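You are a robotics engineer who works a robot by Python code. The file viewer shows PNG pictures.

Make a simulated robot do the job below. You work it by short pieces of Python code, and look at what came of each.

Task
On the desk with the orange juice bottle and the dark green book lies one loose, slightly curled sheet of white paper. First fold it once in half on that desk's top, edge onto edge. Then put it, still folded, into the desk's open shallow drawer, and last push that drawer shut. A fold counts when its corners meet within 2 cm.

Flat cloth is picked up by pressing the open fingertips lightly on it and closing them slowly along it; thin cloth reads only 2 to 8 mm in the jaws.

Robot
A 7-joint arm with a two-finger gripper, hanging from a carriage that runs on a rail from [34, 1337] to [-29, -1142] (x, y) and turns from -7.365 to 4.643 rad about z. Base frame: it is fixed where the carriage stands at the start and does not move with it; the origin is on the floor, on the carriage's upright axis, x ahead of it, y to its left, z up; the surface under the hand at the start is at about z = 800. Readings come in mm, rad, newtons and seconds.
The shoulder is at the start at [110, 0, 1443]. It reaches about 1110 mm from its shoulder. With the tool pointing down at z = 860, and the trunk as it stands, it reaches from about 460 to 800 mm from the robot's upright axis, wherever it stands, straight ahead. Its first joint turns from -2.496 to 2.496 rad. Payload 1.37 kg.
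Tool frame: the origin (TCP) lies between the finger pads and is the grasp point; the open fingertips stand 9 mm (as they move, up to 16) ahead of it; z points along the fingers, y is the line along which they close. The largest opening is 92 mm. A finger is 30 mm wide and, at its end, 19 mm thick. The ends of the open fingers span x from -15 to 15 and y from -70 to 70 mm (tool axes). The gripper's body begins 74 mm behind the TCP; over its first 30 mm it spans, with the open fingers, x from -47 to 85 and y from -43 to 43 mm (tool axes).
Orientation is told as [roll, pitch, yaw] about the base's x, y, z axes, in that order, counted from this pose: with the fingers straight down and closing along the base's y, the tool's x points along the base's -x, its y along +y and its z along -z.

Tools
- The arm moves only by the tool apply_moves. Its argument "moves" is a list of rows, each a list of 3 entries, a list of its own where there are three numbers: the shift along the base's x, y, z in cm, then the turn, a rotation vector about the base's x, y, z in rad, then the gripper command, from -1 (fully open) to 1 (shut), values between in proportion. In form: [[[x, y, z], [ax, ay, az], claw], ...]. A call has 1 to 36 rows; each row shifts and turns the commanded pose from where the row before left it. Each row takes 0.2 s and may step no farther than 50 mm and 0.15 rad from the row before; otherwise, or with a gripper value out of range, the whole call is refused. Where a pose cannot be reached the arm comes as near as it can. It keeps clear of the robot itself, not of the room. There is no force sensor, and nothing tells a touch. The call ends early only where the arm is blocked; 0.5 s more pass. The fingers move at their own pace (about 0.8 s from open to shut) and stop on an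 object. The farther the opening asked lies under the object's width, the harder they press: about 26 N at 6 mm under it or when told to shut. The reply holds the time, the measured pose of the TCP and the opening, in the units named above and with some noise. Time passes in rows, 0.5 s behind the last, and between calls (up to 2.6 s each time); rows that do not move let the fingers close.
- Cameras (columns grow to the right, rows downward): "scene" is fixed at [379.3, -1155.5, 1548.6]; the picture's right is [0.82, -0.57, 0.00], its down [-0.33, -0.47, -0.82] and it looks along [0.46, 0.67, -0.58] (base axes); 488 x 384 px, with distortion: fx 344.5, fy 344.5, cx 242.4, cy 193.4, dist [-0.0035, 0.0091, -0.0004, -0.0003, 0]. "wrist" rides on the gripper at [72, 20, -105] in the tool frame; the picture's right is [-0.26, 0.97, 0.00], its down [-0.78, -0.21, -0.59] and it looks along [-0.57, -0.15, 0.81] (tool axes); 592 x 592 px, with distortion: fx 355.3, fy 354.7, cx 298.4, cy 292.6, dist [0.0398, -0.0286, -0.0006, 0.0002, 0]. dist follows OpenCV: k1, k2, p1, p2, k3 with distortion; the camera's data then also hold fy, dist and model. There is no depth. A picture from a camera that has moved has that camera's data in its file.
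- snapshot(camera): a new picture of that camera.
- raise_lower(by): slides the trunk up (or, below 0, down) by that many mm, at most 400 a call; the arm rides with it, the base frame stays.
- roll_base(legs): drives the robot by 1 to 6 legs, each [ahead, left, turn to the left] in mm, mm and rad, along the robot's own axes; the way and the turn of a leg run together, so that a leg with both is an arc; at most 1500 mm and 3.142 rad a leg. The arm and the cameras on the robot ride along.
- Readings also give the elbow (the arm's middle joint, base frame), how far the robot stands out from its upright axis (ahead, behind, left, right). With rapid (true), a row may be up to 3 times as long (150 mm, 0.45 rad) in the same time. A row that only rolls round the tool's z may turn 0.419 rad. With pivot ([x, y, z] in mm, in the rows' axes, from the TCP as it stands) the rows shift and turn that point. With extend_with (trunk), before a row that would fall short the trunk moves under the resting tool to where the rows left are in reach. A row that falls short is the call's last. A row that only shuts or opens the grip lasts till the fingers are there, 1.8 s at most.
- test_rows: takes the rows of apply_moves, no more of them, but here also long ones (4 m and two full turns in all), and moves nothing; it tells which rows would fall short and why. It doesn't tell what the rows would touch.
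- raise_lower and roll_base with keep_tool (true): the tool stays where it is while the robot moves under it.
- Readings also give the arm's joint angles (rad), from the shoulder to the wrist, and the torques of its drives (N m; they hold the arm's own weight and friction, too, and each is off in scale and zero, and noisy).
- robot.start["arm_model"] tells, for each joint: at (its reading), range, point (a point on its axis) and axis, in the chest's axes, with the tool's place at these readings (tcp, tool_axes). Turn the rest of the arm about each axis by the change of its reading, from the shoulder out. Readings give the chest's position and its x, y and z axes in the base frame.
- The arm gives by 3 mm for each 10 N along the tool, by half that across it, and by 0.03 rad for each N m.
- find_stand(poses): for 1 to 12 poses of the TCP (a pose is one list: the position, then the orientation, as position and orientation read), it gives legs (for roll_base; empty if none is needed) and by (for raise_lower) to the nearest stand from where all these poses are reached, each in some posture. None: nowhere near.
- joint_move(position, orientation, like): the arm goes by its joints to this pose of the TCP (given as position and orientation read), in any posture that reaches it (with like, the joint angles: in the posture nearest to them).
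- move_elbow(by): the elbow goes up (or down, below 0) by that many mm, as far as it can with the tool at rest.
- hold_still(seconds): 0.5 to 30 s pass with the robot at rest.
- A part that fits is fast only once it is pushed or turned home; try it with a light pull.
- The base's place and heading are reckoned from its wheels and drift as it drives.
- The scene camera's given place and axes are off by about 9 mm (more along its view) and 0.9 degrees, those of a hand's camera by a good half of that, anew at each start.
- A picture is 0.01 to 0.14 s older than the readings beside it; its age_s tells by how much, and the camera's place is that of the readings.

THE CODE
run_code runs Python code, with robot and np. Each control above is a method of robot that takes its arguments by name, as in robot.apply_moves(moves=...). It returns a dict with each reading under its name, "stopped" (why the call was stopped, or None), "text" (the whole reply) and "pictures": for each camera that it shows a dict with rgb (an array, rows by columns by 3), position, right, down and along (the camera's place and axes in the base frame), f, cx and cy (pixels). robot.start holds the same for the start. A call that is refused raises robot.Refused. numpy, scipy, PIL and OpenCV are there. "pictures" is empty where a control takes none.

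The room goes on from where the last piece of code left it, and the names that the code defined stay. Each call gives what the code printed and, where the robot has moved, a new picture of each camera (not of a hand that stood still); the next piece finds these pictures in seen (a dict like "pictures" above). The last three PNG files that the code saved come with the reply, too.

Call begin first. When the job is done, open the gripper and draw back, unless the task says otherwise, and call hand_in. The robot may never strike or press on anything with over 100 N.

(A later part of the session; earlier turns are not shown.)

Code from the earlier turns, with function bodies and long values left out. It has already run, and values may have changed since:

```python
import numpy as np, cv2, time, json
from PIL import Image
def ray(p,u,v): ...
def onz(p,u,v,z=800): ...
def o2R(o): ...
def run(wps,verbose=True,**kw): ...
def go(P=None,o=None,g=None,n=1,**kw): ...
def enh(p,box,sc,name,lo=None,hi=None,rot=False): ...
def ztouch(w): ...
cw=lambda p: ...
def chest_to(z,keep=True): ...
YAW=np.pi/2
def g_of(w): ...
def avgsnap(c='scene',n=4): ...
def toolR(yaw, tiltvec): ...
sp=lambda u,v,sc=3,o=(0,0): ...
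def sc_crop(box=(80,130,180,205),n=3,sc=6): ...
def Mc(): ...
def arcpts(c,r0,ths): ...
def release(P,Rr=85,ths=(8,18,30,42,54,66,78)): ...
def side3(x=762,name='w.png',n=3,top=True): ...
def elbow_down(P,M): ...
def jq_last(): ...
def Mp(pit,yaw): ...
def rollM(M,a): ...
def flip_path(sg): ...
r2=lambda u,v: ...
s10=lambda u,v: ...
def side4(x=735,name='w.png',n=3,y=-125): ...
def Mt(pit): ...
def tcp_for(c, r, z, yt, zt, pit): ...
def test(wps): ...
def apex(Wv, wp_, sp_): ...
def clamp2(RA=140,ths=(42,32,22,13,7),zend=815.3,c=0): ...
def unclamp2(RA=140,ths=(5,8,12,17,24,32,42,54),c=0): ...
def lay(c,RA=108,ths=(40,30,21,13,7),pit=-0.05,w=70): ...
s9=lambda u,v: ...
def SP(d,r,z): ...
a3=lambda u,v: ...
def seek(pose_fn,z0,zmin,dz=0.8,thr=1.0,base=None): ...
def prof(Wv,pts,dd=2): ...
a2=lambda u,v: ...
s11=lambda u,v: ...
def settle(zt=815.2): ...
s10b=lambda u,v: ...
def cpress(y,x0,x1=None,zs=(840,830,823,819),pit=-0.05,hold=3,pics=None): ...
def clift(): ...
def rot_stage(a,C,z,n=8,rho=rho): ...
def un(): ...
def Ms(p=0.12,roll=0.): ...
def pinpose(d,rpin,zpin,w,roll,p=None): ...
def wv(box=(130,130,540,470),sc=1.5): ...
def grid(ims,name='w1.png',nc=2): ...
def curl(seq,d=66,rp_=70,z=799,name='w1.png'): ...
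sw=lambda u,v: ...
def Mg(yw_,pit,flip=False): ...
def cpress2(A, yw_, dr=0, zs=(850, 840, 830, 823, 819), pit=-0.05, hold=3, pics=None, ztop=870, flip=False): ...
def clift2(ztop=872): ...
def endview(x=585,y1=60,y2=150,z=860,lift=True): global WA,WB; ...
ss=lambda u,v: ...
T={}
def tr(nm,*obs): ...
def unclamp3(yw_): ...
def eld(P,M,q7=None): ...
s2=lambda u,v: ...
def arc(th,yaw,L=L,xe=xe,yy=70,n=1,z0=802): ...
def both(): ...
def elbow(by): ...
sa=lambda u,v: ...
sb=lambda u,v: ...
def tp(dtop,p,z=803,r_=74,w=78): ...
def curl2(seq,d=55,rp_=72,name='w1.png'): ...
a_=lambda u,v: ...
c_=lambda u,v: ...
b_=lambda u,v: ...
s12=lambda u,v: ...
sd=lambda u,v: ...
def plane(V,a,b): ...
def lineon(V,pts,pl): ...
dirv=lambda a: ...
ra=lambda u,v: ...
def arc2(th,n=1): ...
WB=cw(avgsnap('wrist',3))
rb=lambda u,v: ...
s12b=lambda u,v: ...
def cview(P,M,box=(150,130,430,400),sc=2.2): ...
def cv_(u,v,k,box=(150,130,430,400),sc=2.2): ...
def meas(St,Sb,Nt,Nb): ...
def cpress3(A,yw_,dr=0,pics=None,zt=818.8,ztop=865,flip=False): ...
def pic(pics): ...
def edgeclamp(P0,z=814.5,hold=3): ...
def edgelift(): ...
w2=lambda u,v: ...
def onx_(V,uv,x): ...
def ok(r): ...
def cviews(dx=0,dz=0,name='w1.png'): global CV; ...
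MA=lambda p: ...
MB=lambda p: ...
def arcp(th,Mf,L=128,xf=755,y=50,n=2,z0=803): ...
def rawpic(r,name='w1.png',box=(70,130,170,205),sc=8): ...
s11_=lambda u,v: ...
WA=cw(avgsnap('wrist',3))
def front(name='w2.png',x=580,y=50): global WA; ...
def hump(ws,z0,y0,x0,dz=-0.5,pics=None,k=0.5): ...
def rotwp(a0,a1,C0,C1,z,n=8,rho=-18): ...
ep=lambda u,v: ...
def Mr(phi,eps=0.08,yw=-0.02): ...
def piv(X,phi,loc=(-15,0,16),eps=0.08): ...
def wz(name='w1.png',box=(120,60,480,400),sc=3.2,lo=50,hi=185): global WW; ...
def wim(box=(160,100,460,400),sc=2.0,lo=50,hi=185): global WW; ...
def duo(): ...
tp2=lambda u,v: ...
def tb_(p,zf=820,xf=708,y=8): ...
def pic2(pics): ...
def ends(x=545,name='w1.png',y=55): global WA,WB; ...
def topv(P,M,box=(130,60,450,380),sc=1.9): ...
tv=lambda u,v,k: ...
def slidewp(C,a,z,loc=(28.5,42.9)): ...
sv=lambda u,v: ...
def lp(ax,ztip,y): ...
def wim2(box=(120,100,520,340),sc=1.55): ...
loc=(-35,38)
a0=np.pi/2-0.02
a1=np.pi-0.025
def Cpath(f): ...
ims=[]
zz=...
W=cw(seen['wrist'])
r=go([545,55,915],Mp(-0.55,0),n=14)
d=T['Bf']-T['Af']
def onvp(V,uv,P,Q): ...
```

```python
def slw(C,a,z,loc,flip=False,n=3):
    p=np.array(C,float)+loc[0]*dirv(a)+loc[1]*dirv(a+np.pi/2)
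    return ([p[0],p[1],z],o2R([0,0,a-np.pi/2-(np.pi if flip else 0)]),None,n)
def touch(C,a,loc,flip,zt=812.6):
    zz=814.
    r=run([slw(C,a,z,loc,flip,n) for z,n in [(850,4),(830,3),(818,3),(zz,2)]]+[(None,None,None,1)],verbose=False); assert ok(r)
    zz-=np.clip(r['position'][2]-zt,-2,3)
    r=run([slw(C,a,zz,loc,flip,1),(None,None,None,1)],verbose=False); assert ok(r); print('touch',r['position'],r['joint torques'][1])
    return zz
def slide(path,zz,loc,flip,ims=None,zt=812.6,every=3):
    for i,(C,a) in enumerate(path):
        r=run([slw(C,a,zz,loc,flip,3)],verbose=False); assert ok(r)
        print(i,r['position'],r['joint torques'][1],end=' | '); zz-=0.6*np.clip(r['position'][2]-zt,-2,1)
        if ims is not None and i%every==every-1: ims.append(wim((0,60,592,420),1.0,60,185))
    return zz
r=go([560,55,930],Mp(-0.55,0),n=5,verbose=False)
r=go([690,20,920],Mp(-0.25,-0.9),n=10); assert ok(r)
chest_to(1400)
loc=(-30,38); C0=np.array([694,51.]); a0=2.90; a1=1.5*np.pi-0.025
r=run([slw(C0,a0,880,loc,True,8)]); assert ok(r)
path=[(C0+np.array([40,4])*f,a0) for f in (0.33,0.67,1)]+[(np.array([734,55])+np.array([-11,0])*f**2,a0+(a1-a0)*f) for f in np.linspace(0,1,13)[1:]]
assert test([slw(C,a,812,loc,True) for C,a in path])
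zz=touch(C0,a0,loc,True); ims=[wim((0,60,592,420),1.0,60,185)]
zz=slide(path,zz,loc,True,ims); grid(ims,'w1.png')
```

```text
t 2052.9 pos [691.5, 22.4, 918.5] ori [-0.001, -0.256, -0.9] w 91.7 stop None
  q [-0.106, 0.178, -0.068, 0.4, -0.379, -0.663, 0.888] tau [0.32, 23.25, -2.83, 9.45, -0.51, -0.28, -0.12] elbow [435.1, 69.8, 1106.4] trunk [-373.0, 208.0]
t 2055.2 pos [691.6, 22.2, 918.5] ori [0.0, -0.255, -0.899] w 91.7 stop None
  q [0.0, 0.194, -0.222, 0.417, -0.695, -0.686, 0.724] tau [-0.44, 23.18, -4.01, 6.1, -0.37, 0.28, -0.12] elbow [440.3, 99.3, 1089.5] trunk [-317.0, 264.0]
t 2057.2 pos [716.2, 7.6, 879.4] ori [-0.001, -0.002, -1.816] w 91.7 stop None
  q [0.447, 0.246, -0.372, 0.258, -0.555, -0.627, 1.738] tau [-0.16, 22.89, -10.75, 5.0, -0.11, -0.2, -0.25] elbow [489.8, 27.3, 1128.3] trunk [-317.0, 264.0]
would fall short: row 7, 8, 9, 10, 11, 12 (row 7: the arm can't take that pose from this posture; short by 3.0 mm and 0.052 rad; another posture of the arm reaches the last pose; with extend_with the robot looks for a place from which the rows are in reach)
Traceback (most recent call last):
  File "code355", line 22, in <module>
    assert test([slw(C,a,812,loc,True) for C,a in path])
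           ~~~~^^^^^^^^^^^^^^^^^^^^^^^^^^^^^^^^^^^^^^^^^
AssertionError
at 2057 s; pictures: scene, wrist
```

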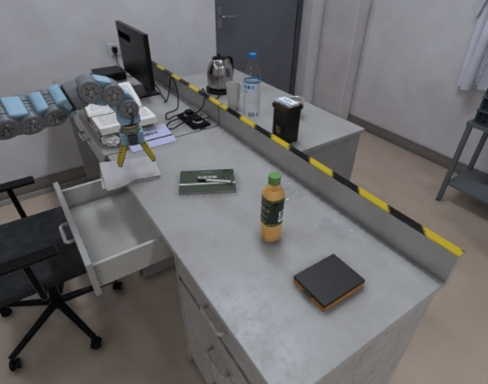

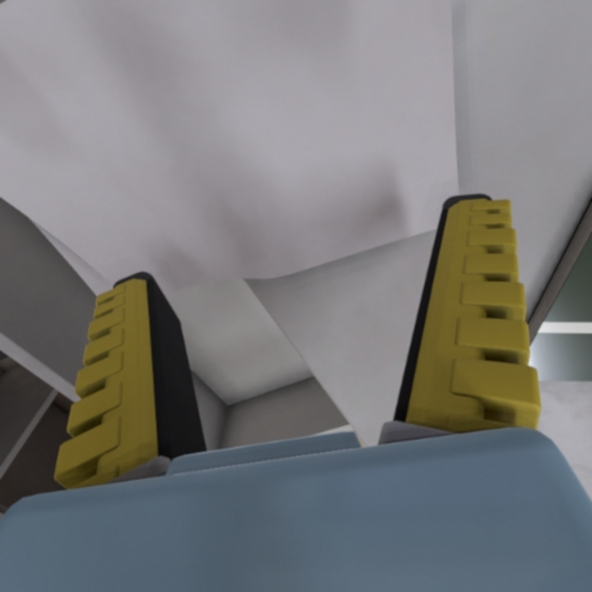

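```python
chest_to(1385)
path=[(C0+np.array([28,4])*f,a0) for f in (0.5,1)]+[(np.array([722,55]),a0+(a1-a0)*f) for f in np.linspace(0,1,14)[1:]]
assert test([slw(C0,a0,812,loc,True)]+[slw(C,a,812,loc,True) for C,a in path])
zz=touch(C0,a0,loc,True); ims=[wim((0,60,592,420),1.0,60,185)]
zz=slide(path,zz,loc,True,ims); grid(ims,'w1.png')
```

```text
t 2058.4 pos [716.0, 7.6, 879.2] ori [0.001, -0.002, -1.814] w 91.7 stop None
  q [0.407, 0.25, -0.367, 0.288, -0.567, -0.661, 1.707] tau [-0.15, 22.61, -9.79, 5.89, -0.06, 0.01, -0.14] elbow [492.5, 33.7, 1108.7] trunk [-303.0, 278.0]
every row is in reach
touch [715.2, 8.8, 813.3] 25.47
0 [729.8, 10.7, 813.5] 23.74 | 1 [743.4, 11.2, 812.2] 27.49 | 2 [750.4, 15.5, 812.4] 25.0 | 3 [755.4, 20.7, 814.2] 26.58 | 4 [760.7, 23.1, 813.8] 26.17 | 5 [766.1, 29.3, 812.5] 27.18 | 6 [768.3, 35.1, 810.9] 27.27 | 7 [770.7, 41.8, 811.8] 27.91 | 8 [771.5, 47.6, 812.4] 29.63 | 9 [771.9, 52.6, 813.1] 30.9 | 10 [772.2, 60.8, 813.2] 28.59 | 11 [770.4, 66.6, 813.8] 29.01 | 12 [769.2, 72.6, 813.1] 28.3 | 13 [767.1, 80.1, 812.8] 28.41 | 14 [762.9, 85.0, 811.1] 27.87 |
at 2078 s; pictures: scene, wrist, w1.png
```

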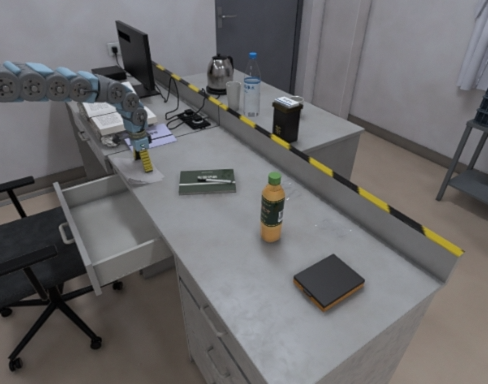

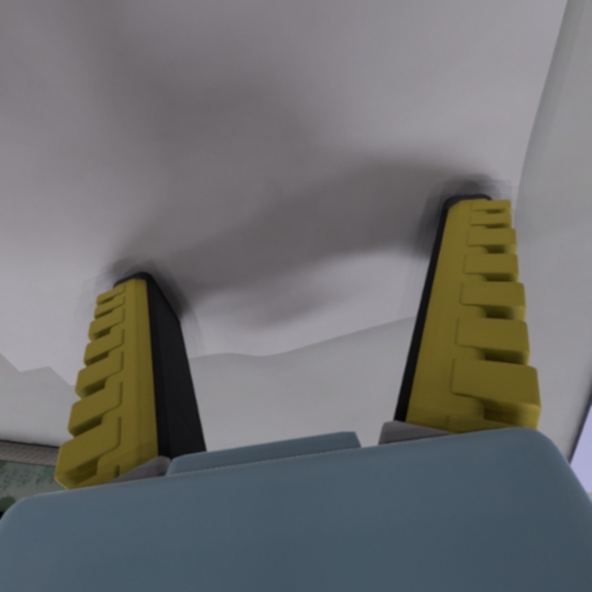

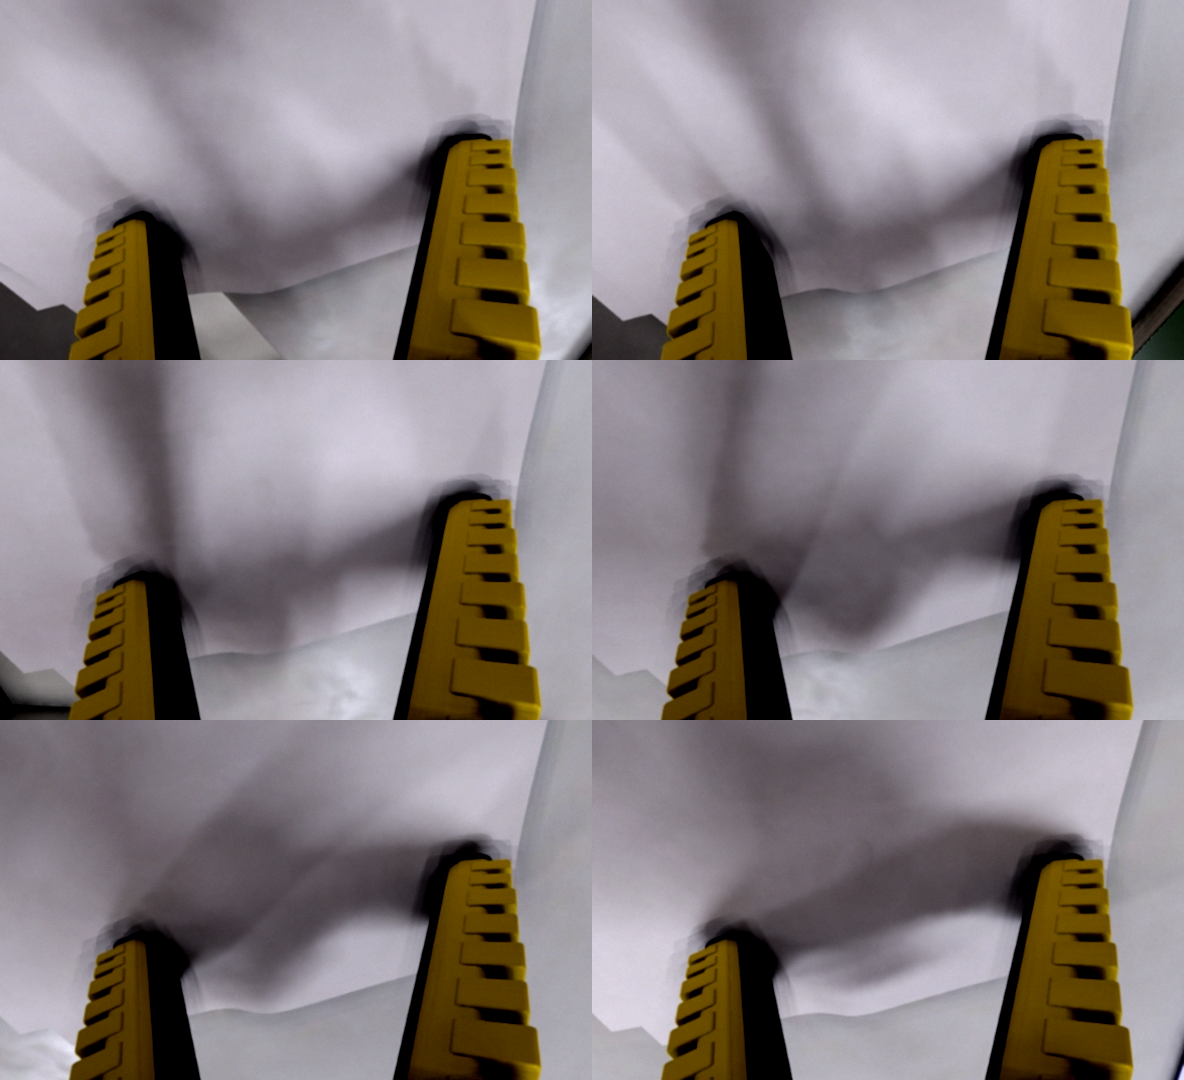

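```python
r=edgelift(); assert ok(r)
r=go([715,40,915],Mp(-0.2,0),n=5); assert ok(r)
if r['elbow'][2]>1140: elbow(-80)
chest_to(1410)
r=go([705,-70,890],MA(-0.1),n=14); assert ok(r)
V1=cw(avgsnap('wrist',3)); enh(V1,(100,100,500,340),3.1,'w1.png',70,190,rot=True)
Mv=toolR(YAW-0.1,[0.45,-0.1,0]); assert test([([700,-105,865],Mv,None,1)])
r=go([700,-105,865],Mv,n=6); assert ok(r)
V2=cw(avgsnap('wrist',3)); enh(V2,(100,150,500,390),3.1,'w2.png',70,190,rot=True)
f1=lambda u,v: sp(1239-u,743-v,3.1,(100,100)); f2=lambda u,v: sp(1239-u,743-v,3.1,(100,150))
```

```text
t 2085.7 pos [715.1, 41.0, 911.7] ori [0.002, -0.204, 0.002] w 91.7 stop None
  q [0.456, 0.18, -0.546, 0.34, -0.942, -0.602, -0.236] tau [-0.27, 18.48, -12.73, 6.75, -0.08, 0.24, -0.16] elbow [444.9, 95.5, 1122.1] trunk [-311.0, 270.0]
t 2086.8 pos [715.3, 40.7, 911.7] ori [-0.003, -0.204, 0.001] w 91.7 stop None
  q [0.469, 0.173, -0.534, 0.33, -0.918, -0.586, -0.218] tau [-0.76, 19.25, -13.21, 4.15, -0.13, 0.17, -0.14] elbow [443.8, 88.2, 1132.7] trunk [-326.0, 255.0]
t 2090.1 pos [706.5, -70.0, 886.6] ori [-0.099, -0.006, 1.572] w 91.7 stop None
  q [0.635, 0.197, -0.452, 0.302, -0.726, -0.609, -1.894] tau [-0.56, 20.68, -12.85, 4.34, -0.09, 0.2, -0.18] elbow [463.9, 0.9, 1124.3] trunk [-326.0, 255.0]
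every row is in reach
t 2091.8 pos [701.3, -104.6, 860.0] ori [-0.061, -0.458, 1.49] w 91.7 stop None
  q [1.066, 0.258, -0.45, 0.166, -0.136, -0.574, -1.82] tau [0.64, 19.19, -13.73, 6.24, 0.71, -0.24, -0.25] elbow [459.3, -150.9, 1122.1] trunk [-326.0, 255.0]
at 2092 s; pictures: scene, wrist, w1.png, w2.png
```

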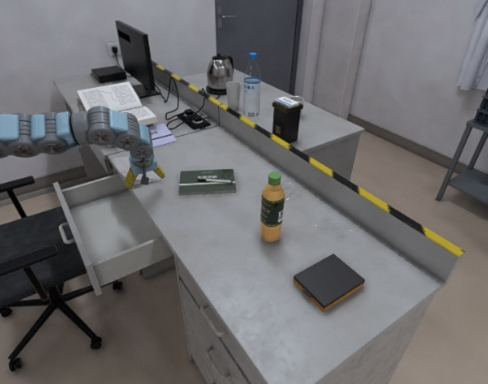

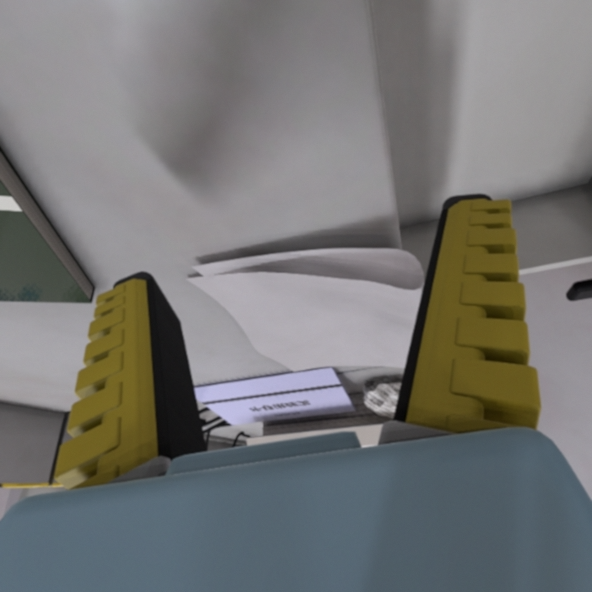

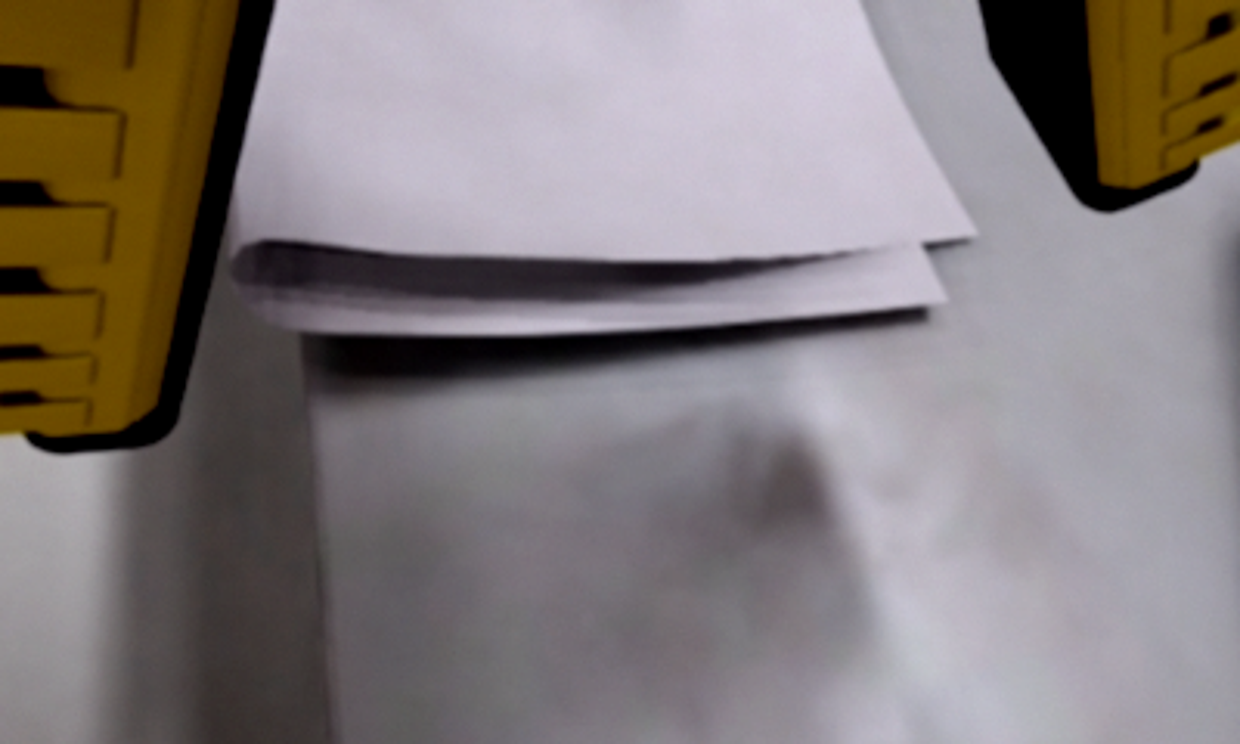

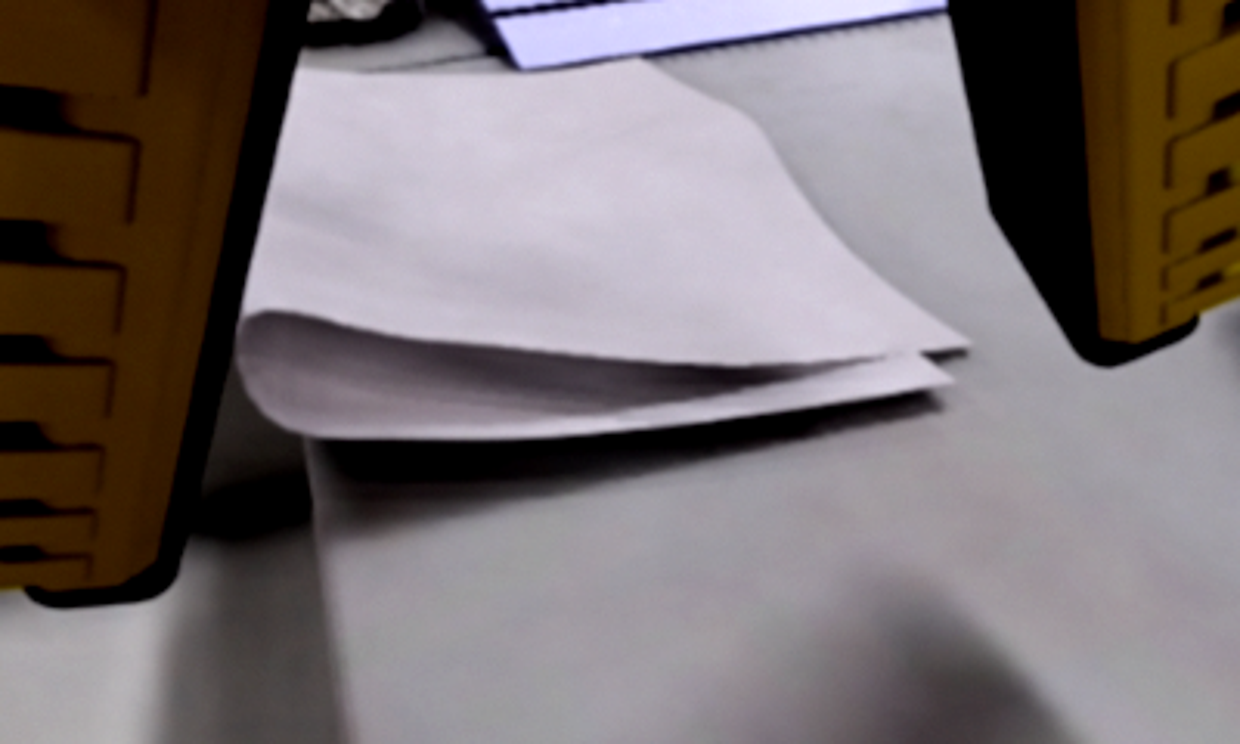

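```python
tr('Bf',(V1,*f1(977,234)),(V2,*f2(972,344))); tr('Af',(V1,*f1(949,301)),(V2,*f2(956,381)))
tr('top',(V1,*f1(258,240)),(V2,*f2(262,311)))
d=T['Bf']-T['Af']; print(d.round(1),np.linalg.norm(d))
print('A',[onvp(V2,f2(*p),T['top'],T['Af']).round(0).tolist() for p in [(237,350),(246,385),(275,420),(310,436),(400,440),(550,437),(750,415),(956,381)]])
print('B',[onvp(V2,f2(*p),T['top'],T['Bf']).round(0).tolist() for p in [(262,311),(320,319),(400,336),(550,353),(750,366),(972,344)]])
print('edge',[onz(V1,*f1(*p)).round(1) for p in [(305,350),(330,700)]],[onz(V2,*f2(*p)).round(1) for p in [(308,460),(343,720)]])
```

```text
Bf [798.5 -42.2 799.9] [0.3, 0.3]
Af [783.6 -57.5 803.3] [0.4, 0.4]
top [658.9 -42.3 841.8] [0.6, 0.6]
[14.9 15.3 -3.4] 21.6204288442402
A [[654.0, -42.0, 835.0], [654.0, -42.0, 829.0], [657.0, -42.0, 821.0], [662.0, -43.0, 816.0], [677.0, -44.0, 812.0], [703.0, -48.0, 807.0], [742.0, -52.0, 804.0], [784.0, -58.0, 803.0]]
B [[659.0, -42.0, 842.0], [668.0, -42.0, 838.0], [680.0, -42.0, 832.0], [706.0, -42.0, 822.0], [747.0, -42.0, 808.0], [799.0, -42.0, 800.0]]
edge [array([660. , -39.9, 800. ]), array([658.6, -99.6, 800. ])] [array([660.4, -24.9, 800. ]), array([659.2, -92.1, 800. ])]
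at 2092 s; pictures: none, as the robot has not moved
```

```python
def op_(xo,zo,y=-28,p=0.,w=41): M=MA(p); return (np.array([xo,y,zo])-M@np.array([0,w/2,16.3]),M,g_of(w-1))
def ip_(xi,zi,p,y=-28,w=41): M=MA(p); return (np.array([xi,y,zi])-M@np.array([0,-w/2,16.3]),M,g_of(w-1))
r=go([700,-70,895],MA(-0.05),n=6,verbose=False); assert ok(r)
assert test([op_(663,852)+(1,),op_(646,805)+(1,),ip_(687,804.5,-0.5)+(1,)])
def wim3(): return wim((150,130,450,350),2.05,70,190)[::-1,::-1]
ims=[]
r=run([op_(663,852)+(6,),(None,None,None,2)]); assert ok(r); ims.append(wim3())
for xo,zo in [(663,838),(661,828),(656,819),(650,811),(646,806)]:
    r=run([op_(xo,zo)+(3,)],verbose=False); assert ok(r); print(r['position'],r['joint torques'][1]); ims.append(wim3())
grid(ims,'w1.png')
```

```text
every row is in reach
t 2095.2 pos [684.5, -28.0, 864.1] ori [0.001, -0.007, 1.574] w 40.6 stop None
  q [0.714, 0.188, -0.529, 0.255, -0.852, -0.604, -1.794] tau [0.24, 18.56, -14.88, 5.19, -0.13, 0.04, -0.2] elbow [462.7, 20.6, 1130.2] trunk [-331.0, 250.0]
[685.3, -26.5, 852.2] 18.66
[681.7, -27.2, 841.0] 19.24
[677.0, -27.7, 832.5] 18.85
[670.2, -27.5, 824.9] 18.62
[667.8, -26.7, 818.7] 17.58
at 2102 s; pictures: scene, wrist, w1.png
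```

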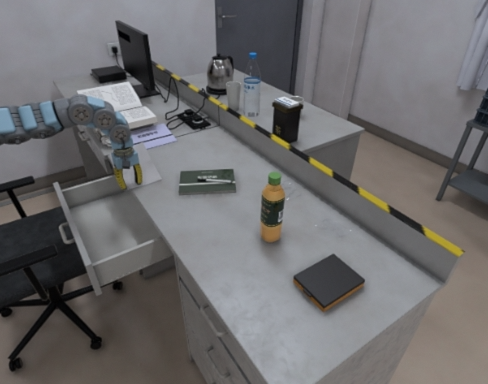

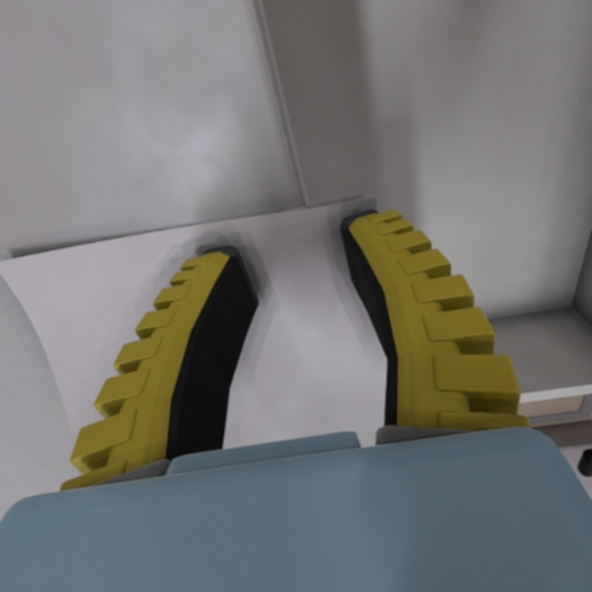

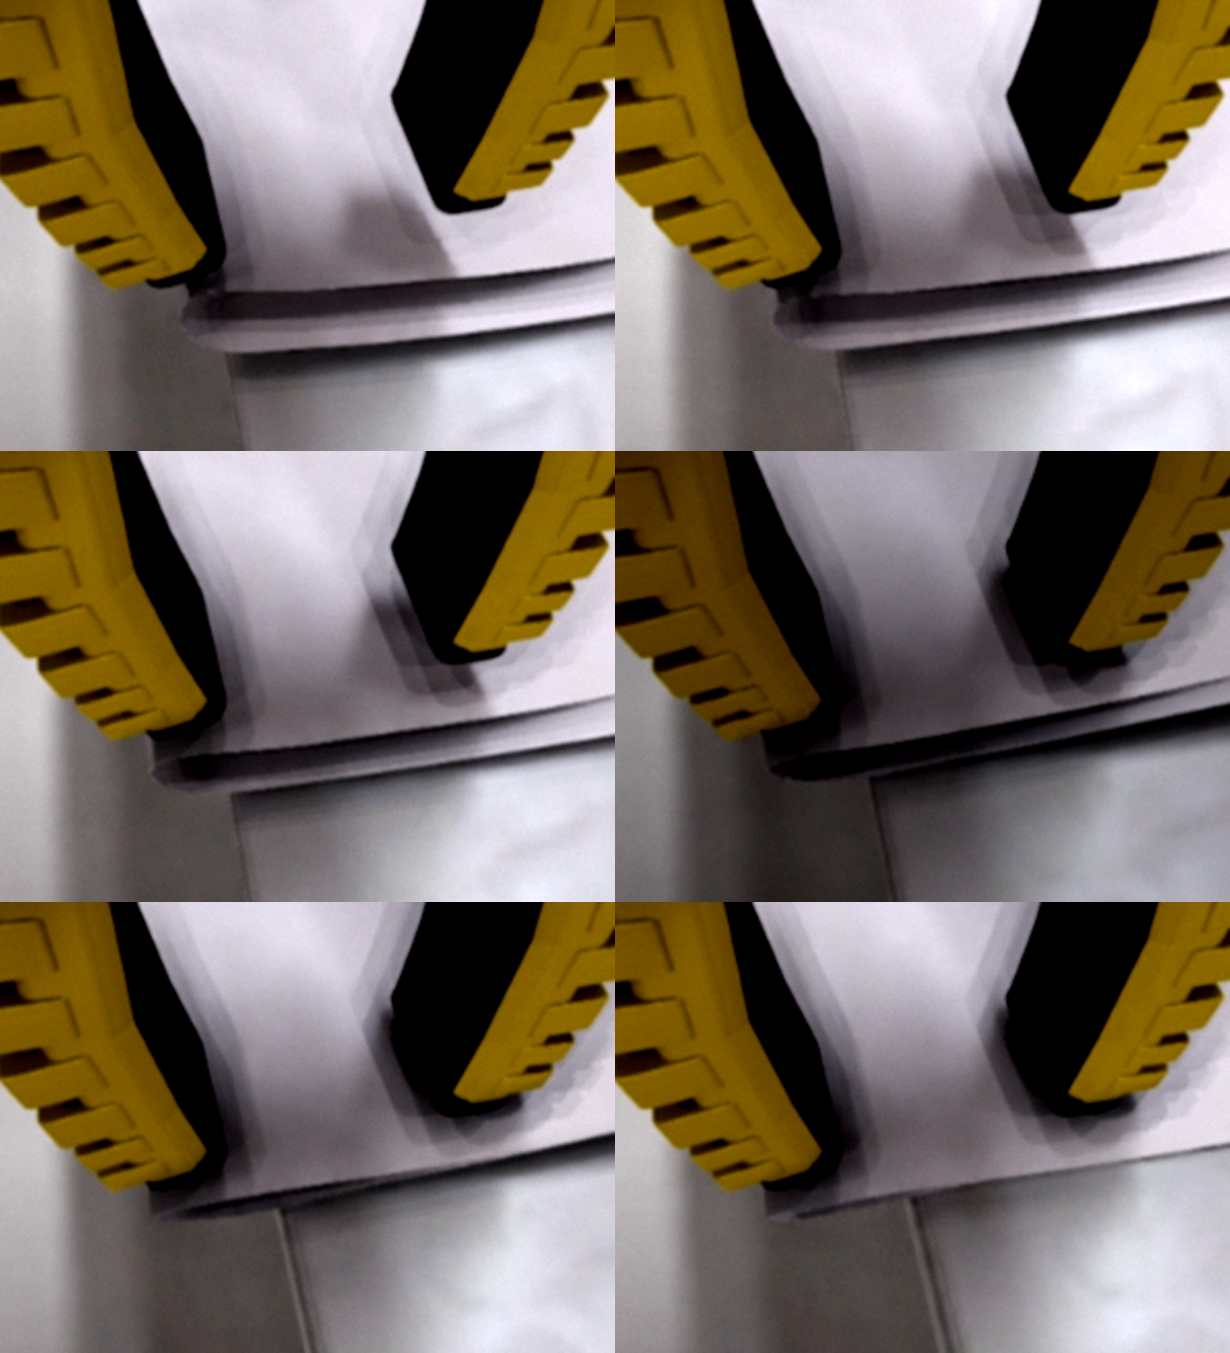

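```python
ims=[]
for p in (-0.14,-0.27):
    r=run([ip_(687,806.5,p)+(4,),(None,None,None,1)],verbose=False); assert ok(r)
    Mm=o2R(r['orientation']); P_=np.array(r['position'])
    print('inner',(P_+Mm@[0,-20.5,16.3]).round(1),'outer',(P_+Mm@[0,20.5,16.3]).round(1),r['joint torques']); ims.append(wim3())
grid(ims,'w1.png')
```

```text
inner [687.3 -27.2 803.6] outer [646.7 -27.2 797.9] [-0.6, 16.49, -13.64, 4.67, -0.06, 0.69, -0.24]
inner [687.7 -26.9 804.2] outer [648.1 -26.9 793.4] [-0.18, 18.92, -12.65, 1.1, 0.15, 0.73, -0.23]
at 2106 s; pictures: scene, wrist, w1.png
```

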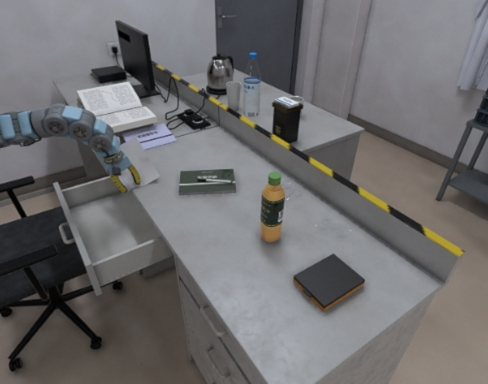

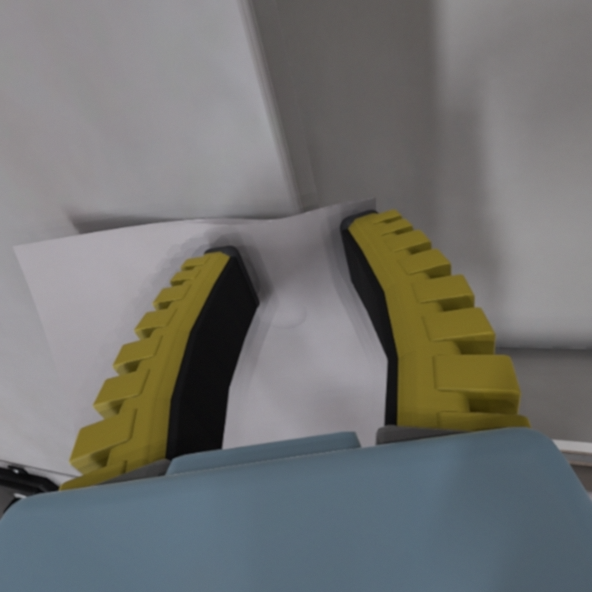

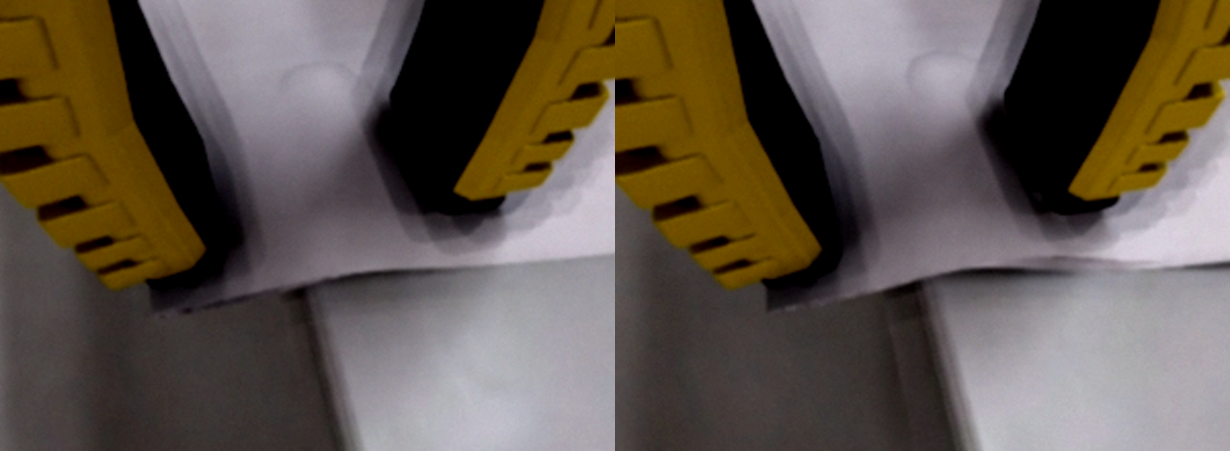

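```python
def unpress(y=-28):
    return run([ip_(687,807,-0.12,y)+(3,),op_(646,808,y)+(3,),op_(650,814,y)+(3,),op_(656,823,y)+(3,),op_(661,833,y)+(3,),op_(663,846,y)+(3,),op_(663,870,y)+(4,),(None,None,None,2)],verbose=False)
def farviews():
    global V1,V2
    r=go([705,-70,890],MA(-0.1),g=-1,n=5,verbose=False); assert ok(r)
    V1=cw(avgsnap('wrist',3)); enh(V1,(100,100,500,340),3.1,'w1.png',70,190,rot=True)
    r=go([700,-105,865],Mv,n=6,verbose=False); assert ok(r)
    V2=cw(avgsnap('wrist',3)); enh(V2,(100,150,500,390),3.1,'w2.png',70,190,rot=True)
r=unpress(); assert ok(r)
farviews()
```

```text
at 2115 s; pictures: scene, wrist, w1.png, w2.png
```

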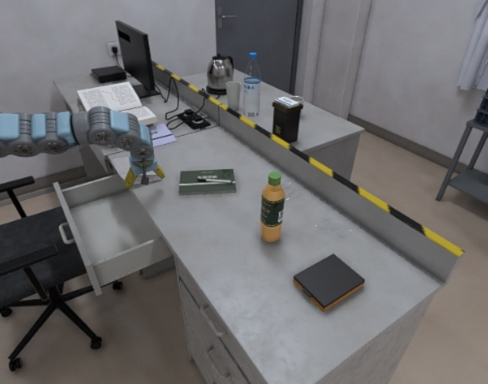

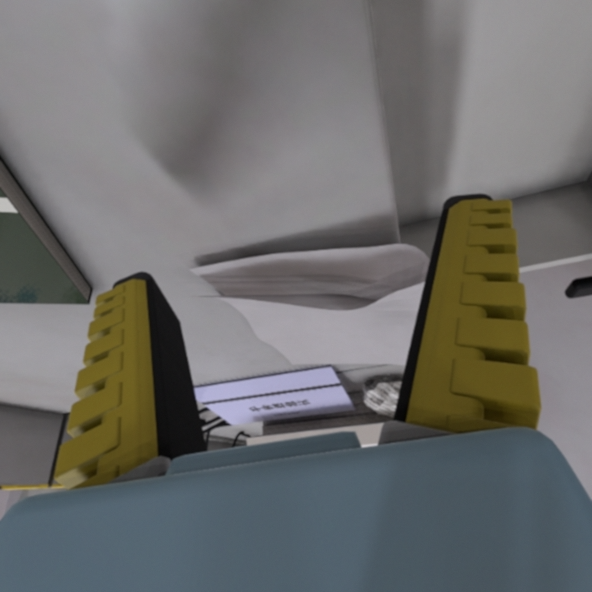

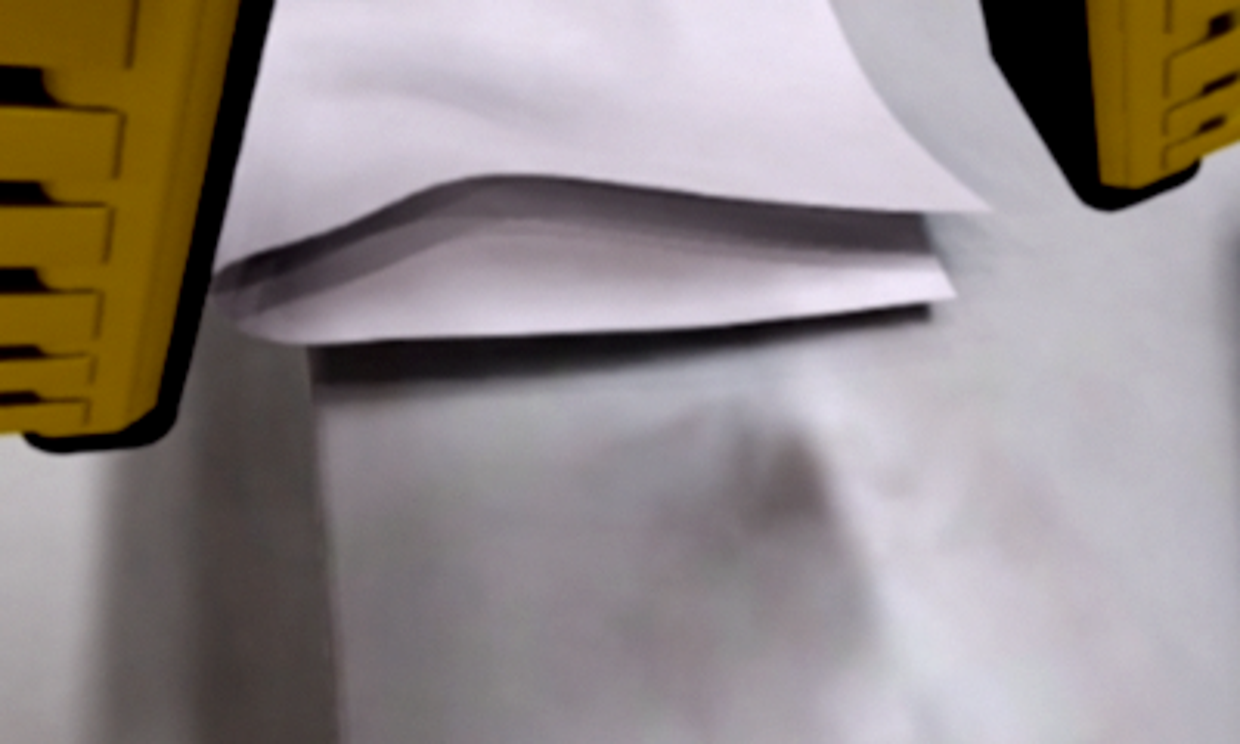

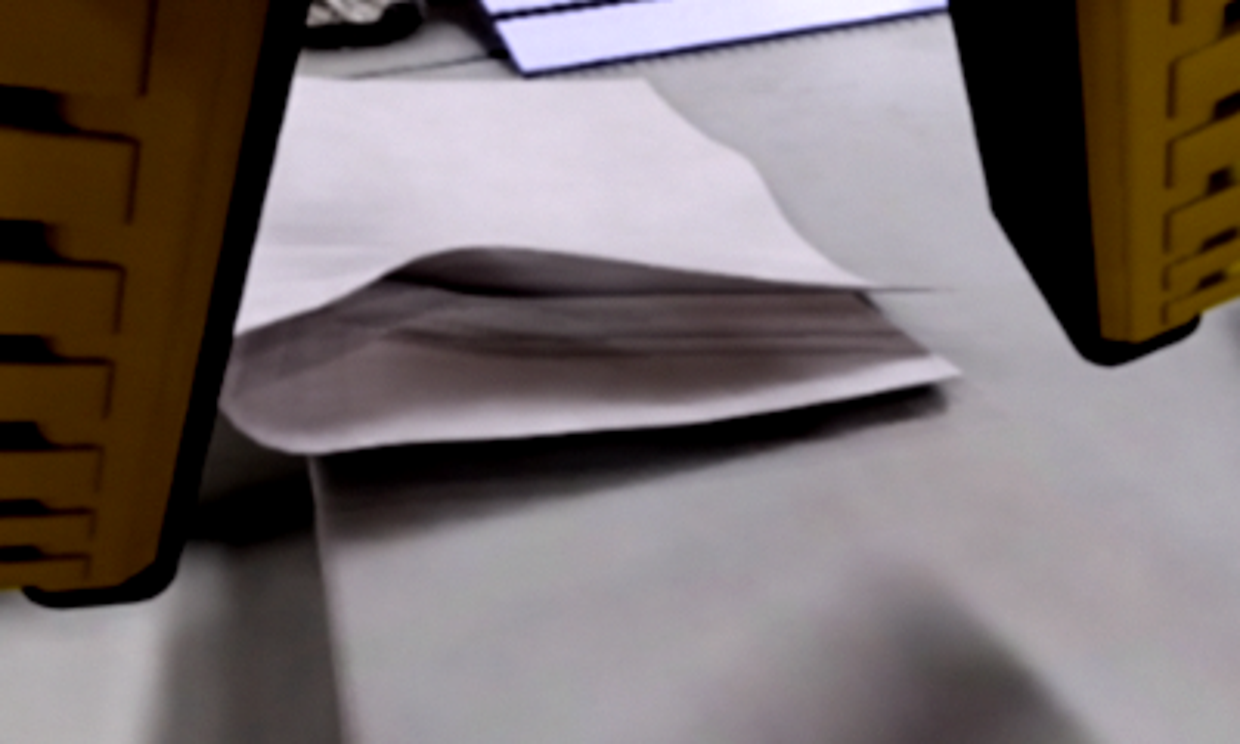

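```python
tr('Bf',(V1,*f1(993,210)),(V2,*f2(975,290))); tr('Af',(V1,*f1(957,297)),(V2,*f2(962,375)))
tr('hump',(V1,*f1(495,175)),(V2,*f2(475,247))); tr('apex',(V1,*f1(213,290)),(V2,*f2(228,345)))
d=T['Bf']-T['Af']; print(d.round(1),np.linalg.norm(d))
r=go([705,-60,900],MA(-0.1),n=5,verbose=False)
r=go([715,30,925],MA(-0.1),n=5,verbose=False); assert ok(r)
WT=cw(avgsnap('wrist',4)); enh(WT,(60,0,560,400),2.4,'w1.png',110,190,rot=True)
Image.fromarray(sc_crop(box=(95,135,185,195),n=4,sc=12)).save('w2.png')
```

```text
Bf [794.3 -44.4 813.6] [0.0, 0.0]
Af [784.2 -56.3 802.7] [0.3, 0.3]
hump [695.1 -36.7 842.1] [0.3, 0.3]
apex [651.4 -47.6 839.4] [1.7, 1.7]
[10.1 11.9 10.9] 19.008345155472952
at 2118 s; pictures: scene, wrist, w1.png, w2.png
```

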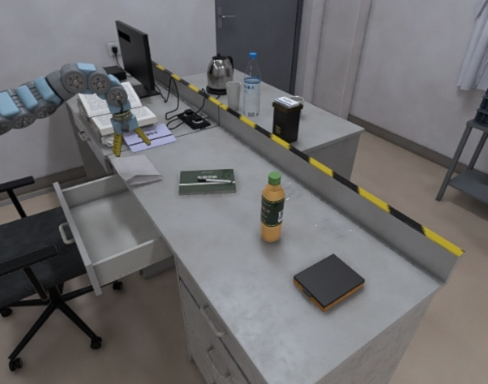

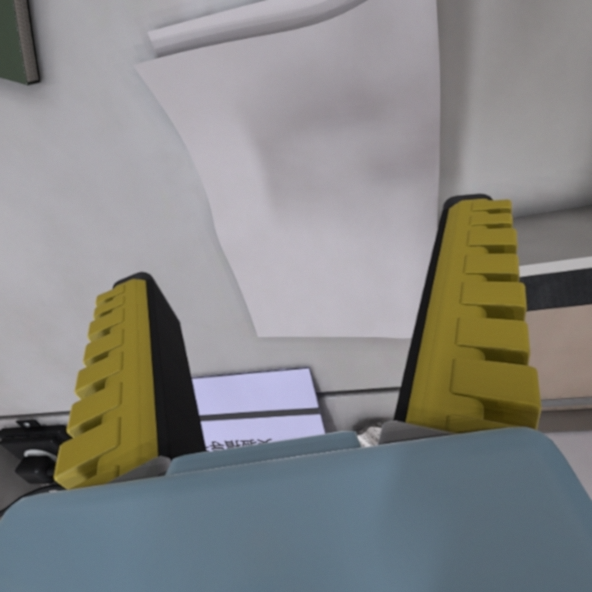

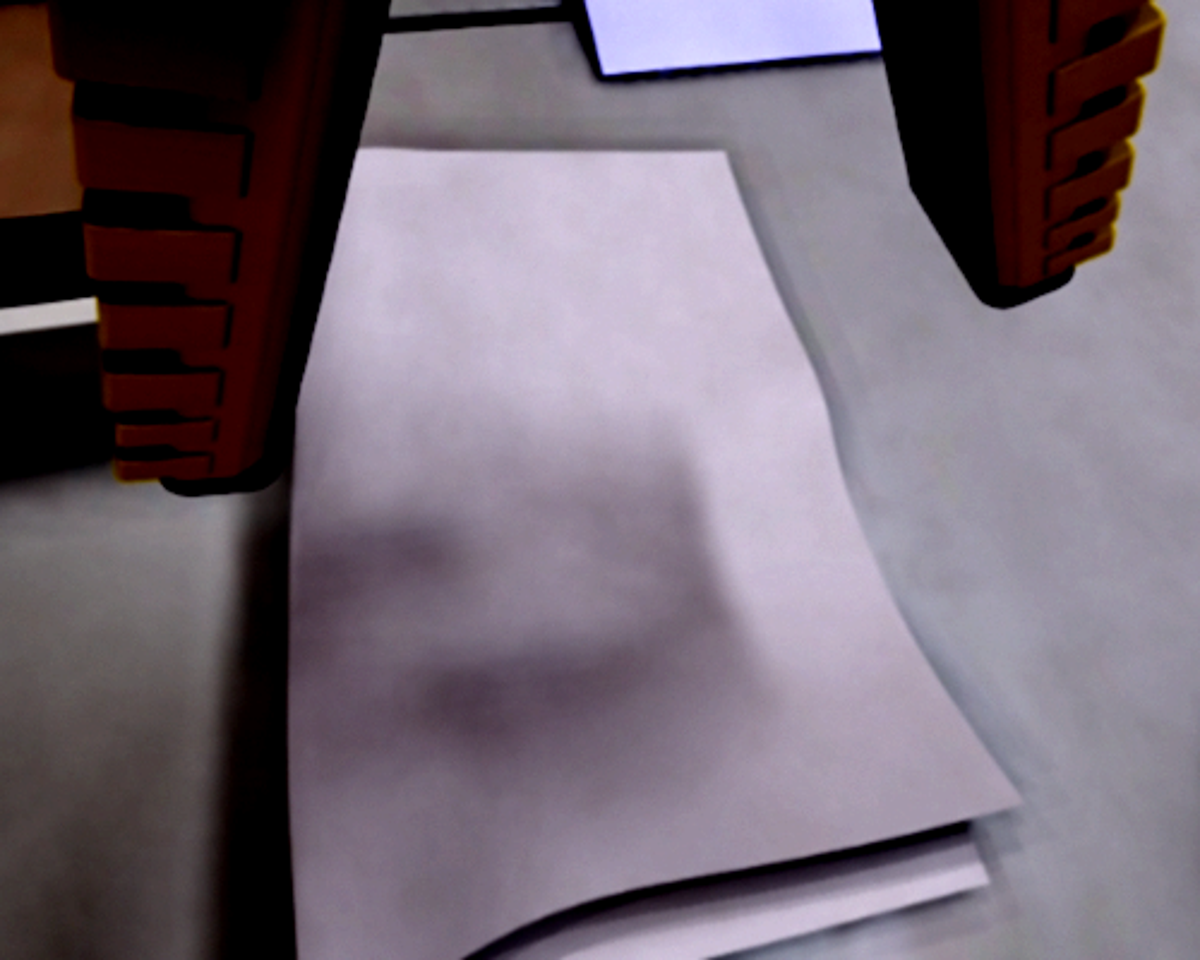

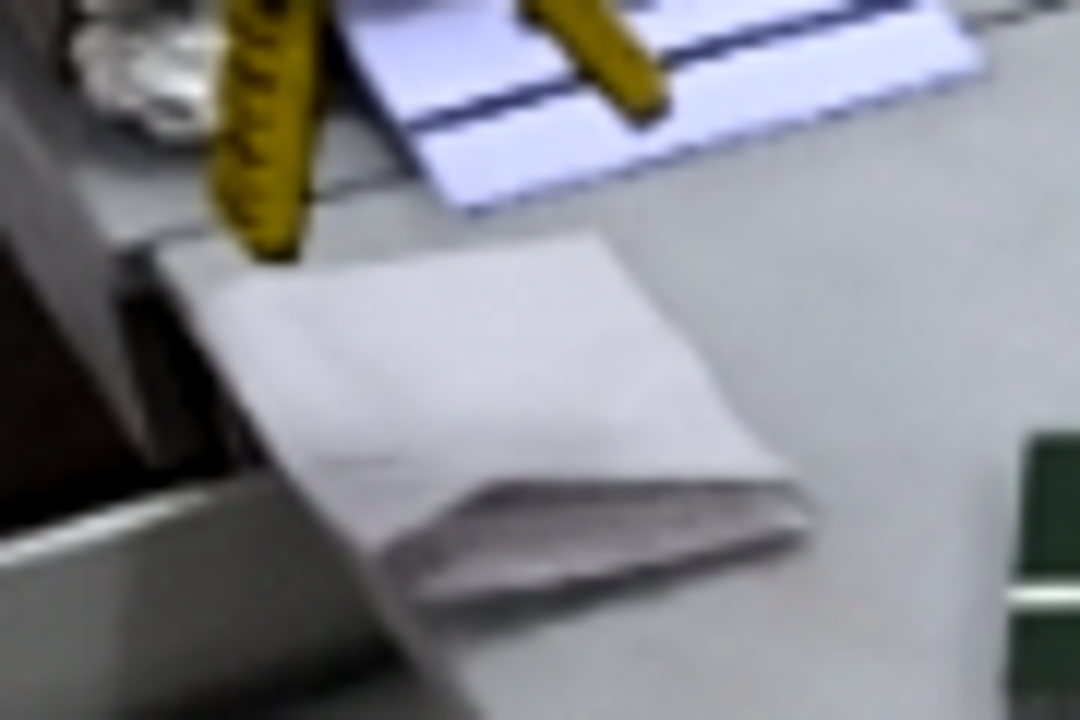

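```python
def tw(xc,y,zmid,p,w): M=MA(p); return (np.array([xc,y,zmid])-M@np.array([0,0,float(ztouch(w))-800]),M,g_of(w))
ims=[]
r=run([tw(738,-30,860,0.1,80)+(8,),(None,None,None,1)]); assert ok(r)
def wim4(): return wim((80,130,500,350),1.47,70,190)[::-1,::-1]
for z in (835,822,813):
    r=run([tw(738,-30,z,0.1,80)+(3,)],verbose=False); assert ok(r); print(r['position']); ims.append(wim4())
r=run([tw(738,-30,z,0.1,80)+(n,) for z,n in [(820,3),(830,3),(845,3),(862,3)]]+[(None,None,None,2)]); assert ok(r); ims.append(wim4())
grid(ims,'w.png')
farviews()
```

```text
t 2120.1 pos [739.5, -28.1, 868.7] ori [0.096, -0.005, 1.575] w 80.3 stop None
  q [0.548, 0.365, -0.333, 0.096, -0.274, -0.555, -1.513] tau [0.09, 25.9, -7.52, 6.58, -0.13, -0.26, -0.18] elbow [545.0, -43.3, 1176.3] trunk [-332.0, 249.0]
[739.7, -30.5, 843.7]
[740.2, -29.6, 831.6]
[739.3, -30.2, 821.8]
t 2127.4 pos [740.0, -29.0, 871.3] ori [0.099, -0.005, 1.572] w 80.3 stop None
  q [0.576, 0.375, -0.347, 0.08, -0.267, -0.546, -1.492] tau [-1.24, 24.75, -7.32, 6.63, -0.12, -0.15, -0.25] elbow [547.5, -46.8, 1187.3] trunk [-332.0, 249.0]
at 2130 s; pictures: scene, wrist, w.png, w1.png, w2.png
```

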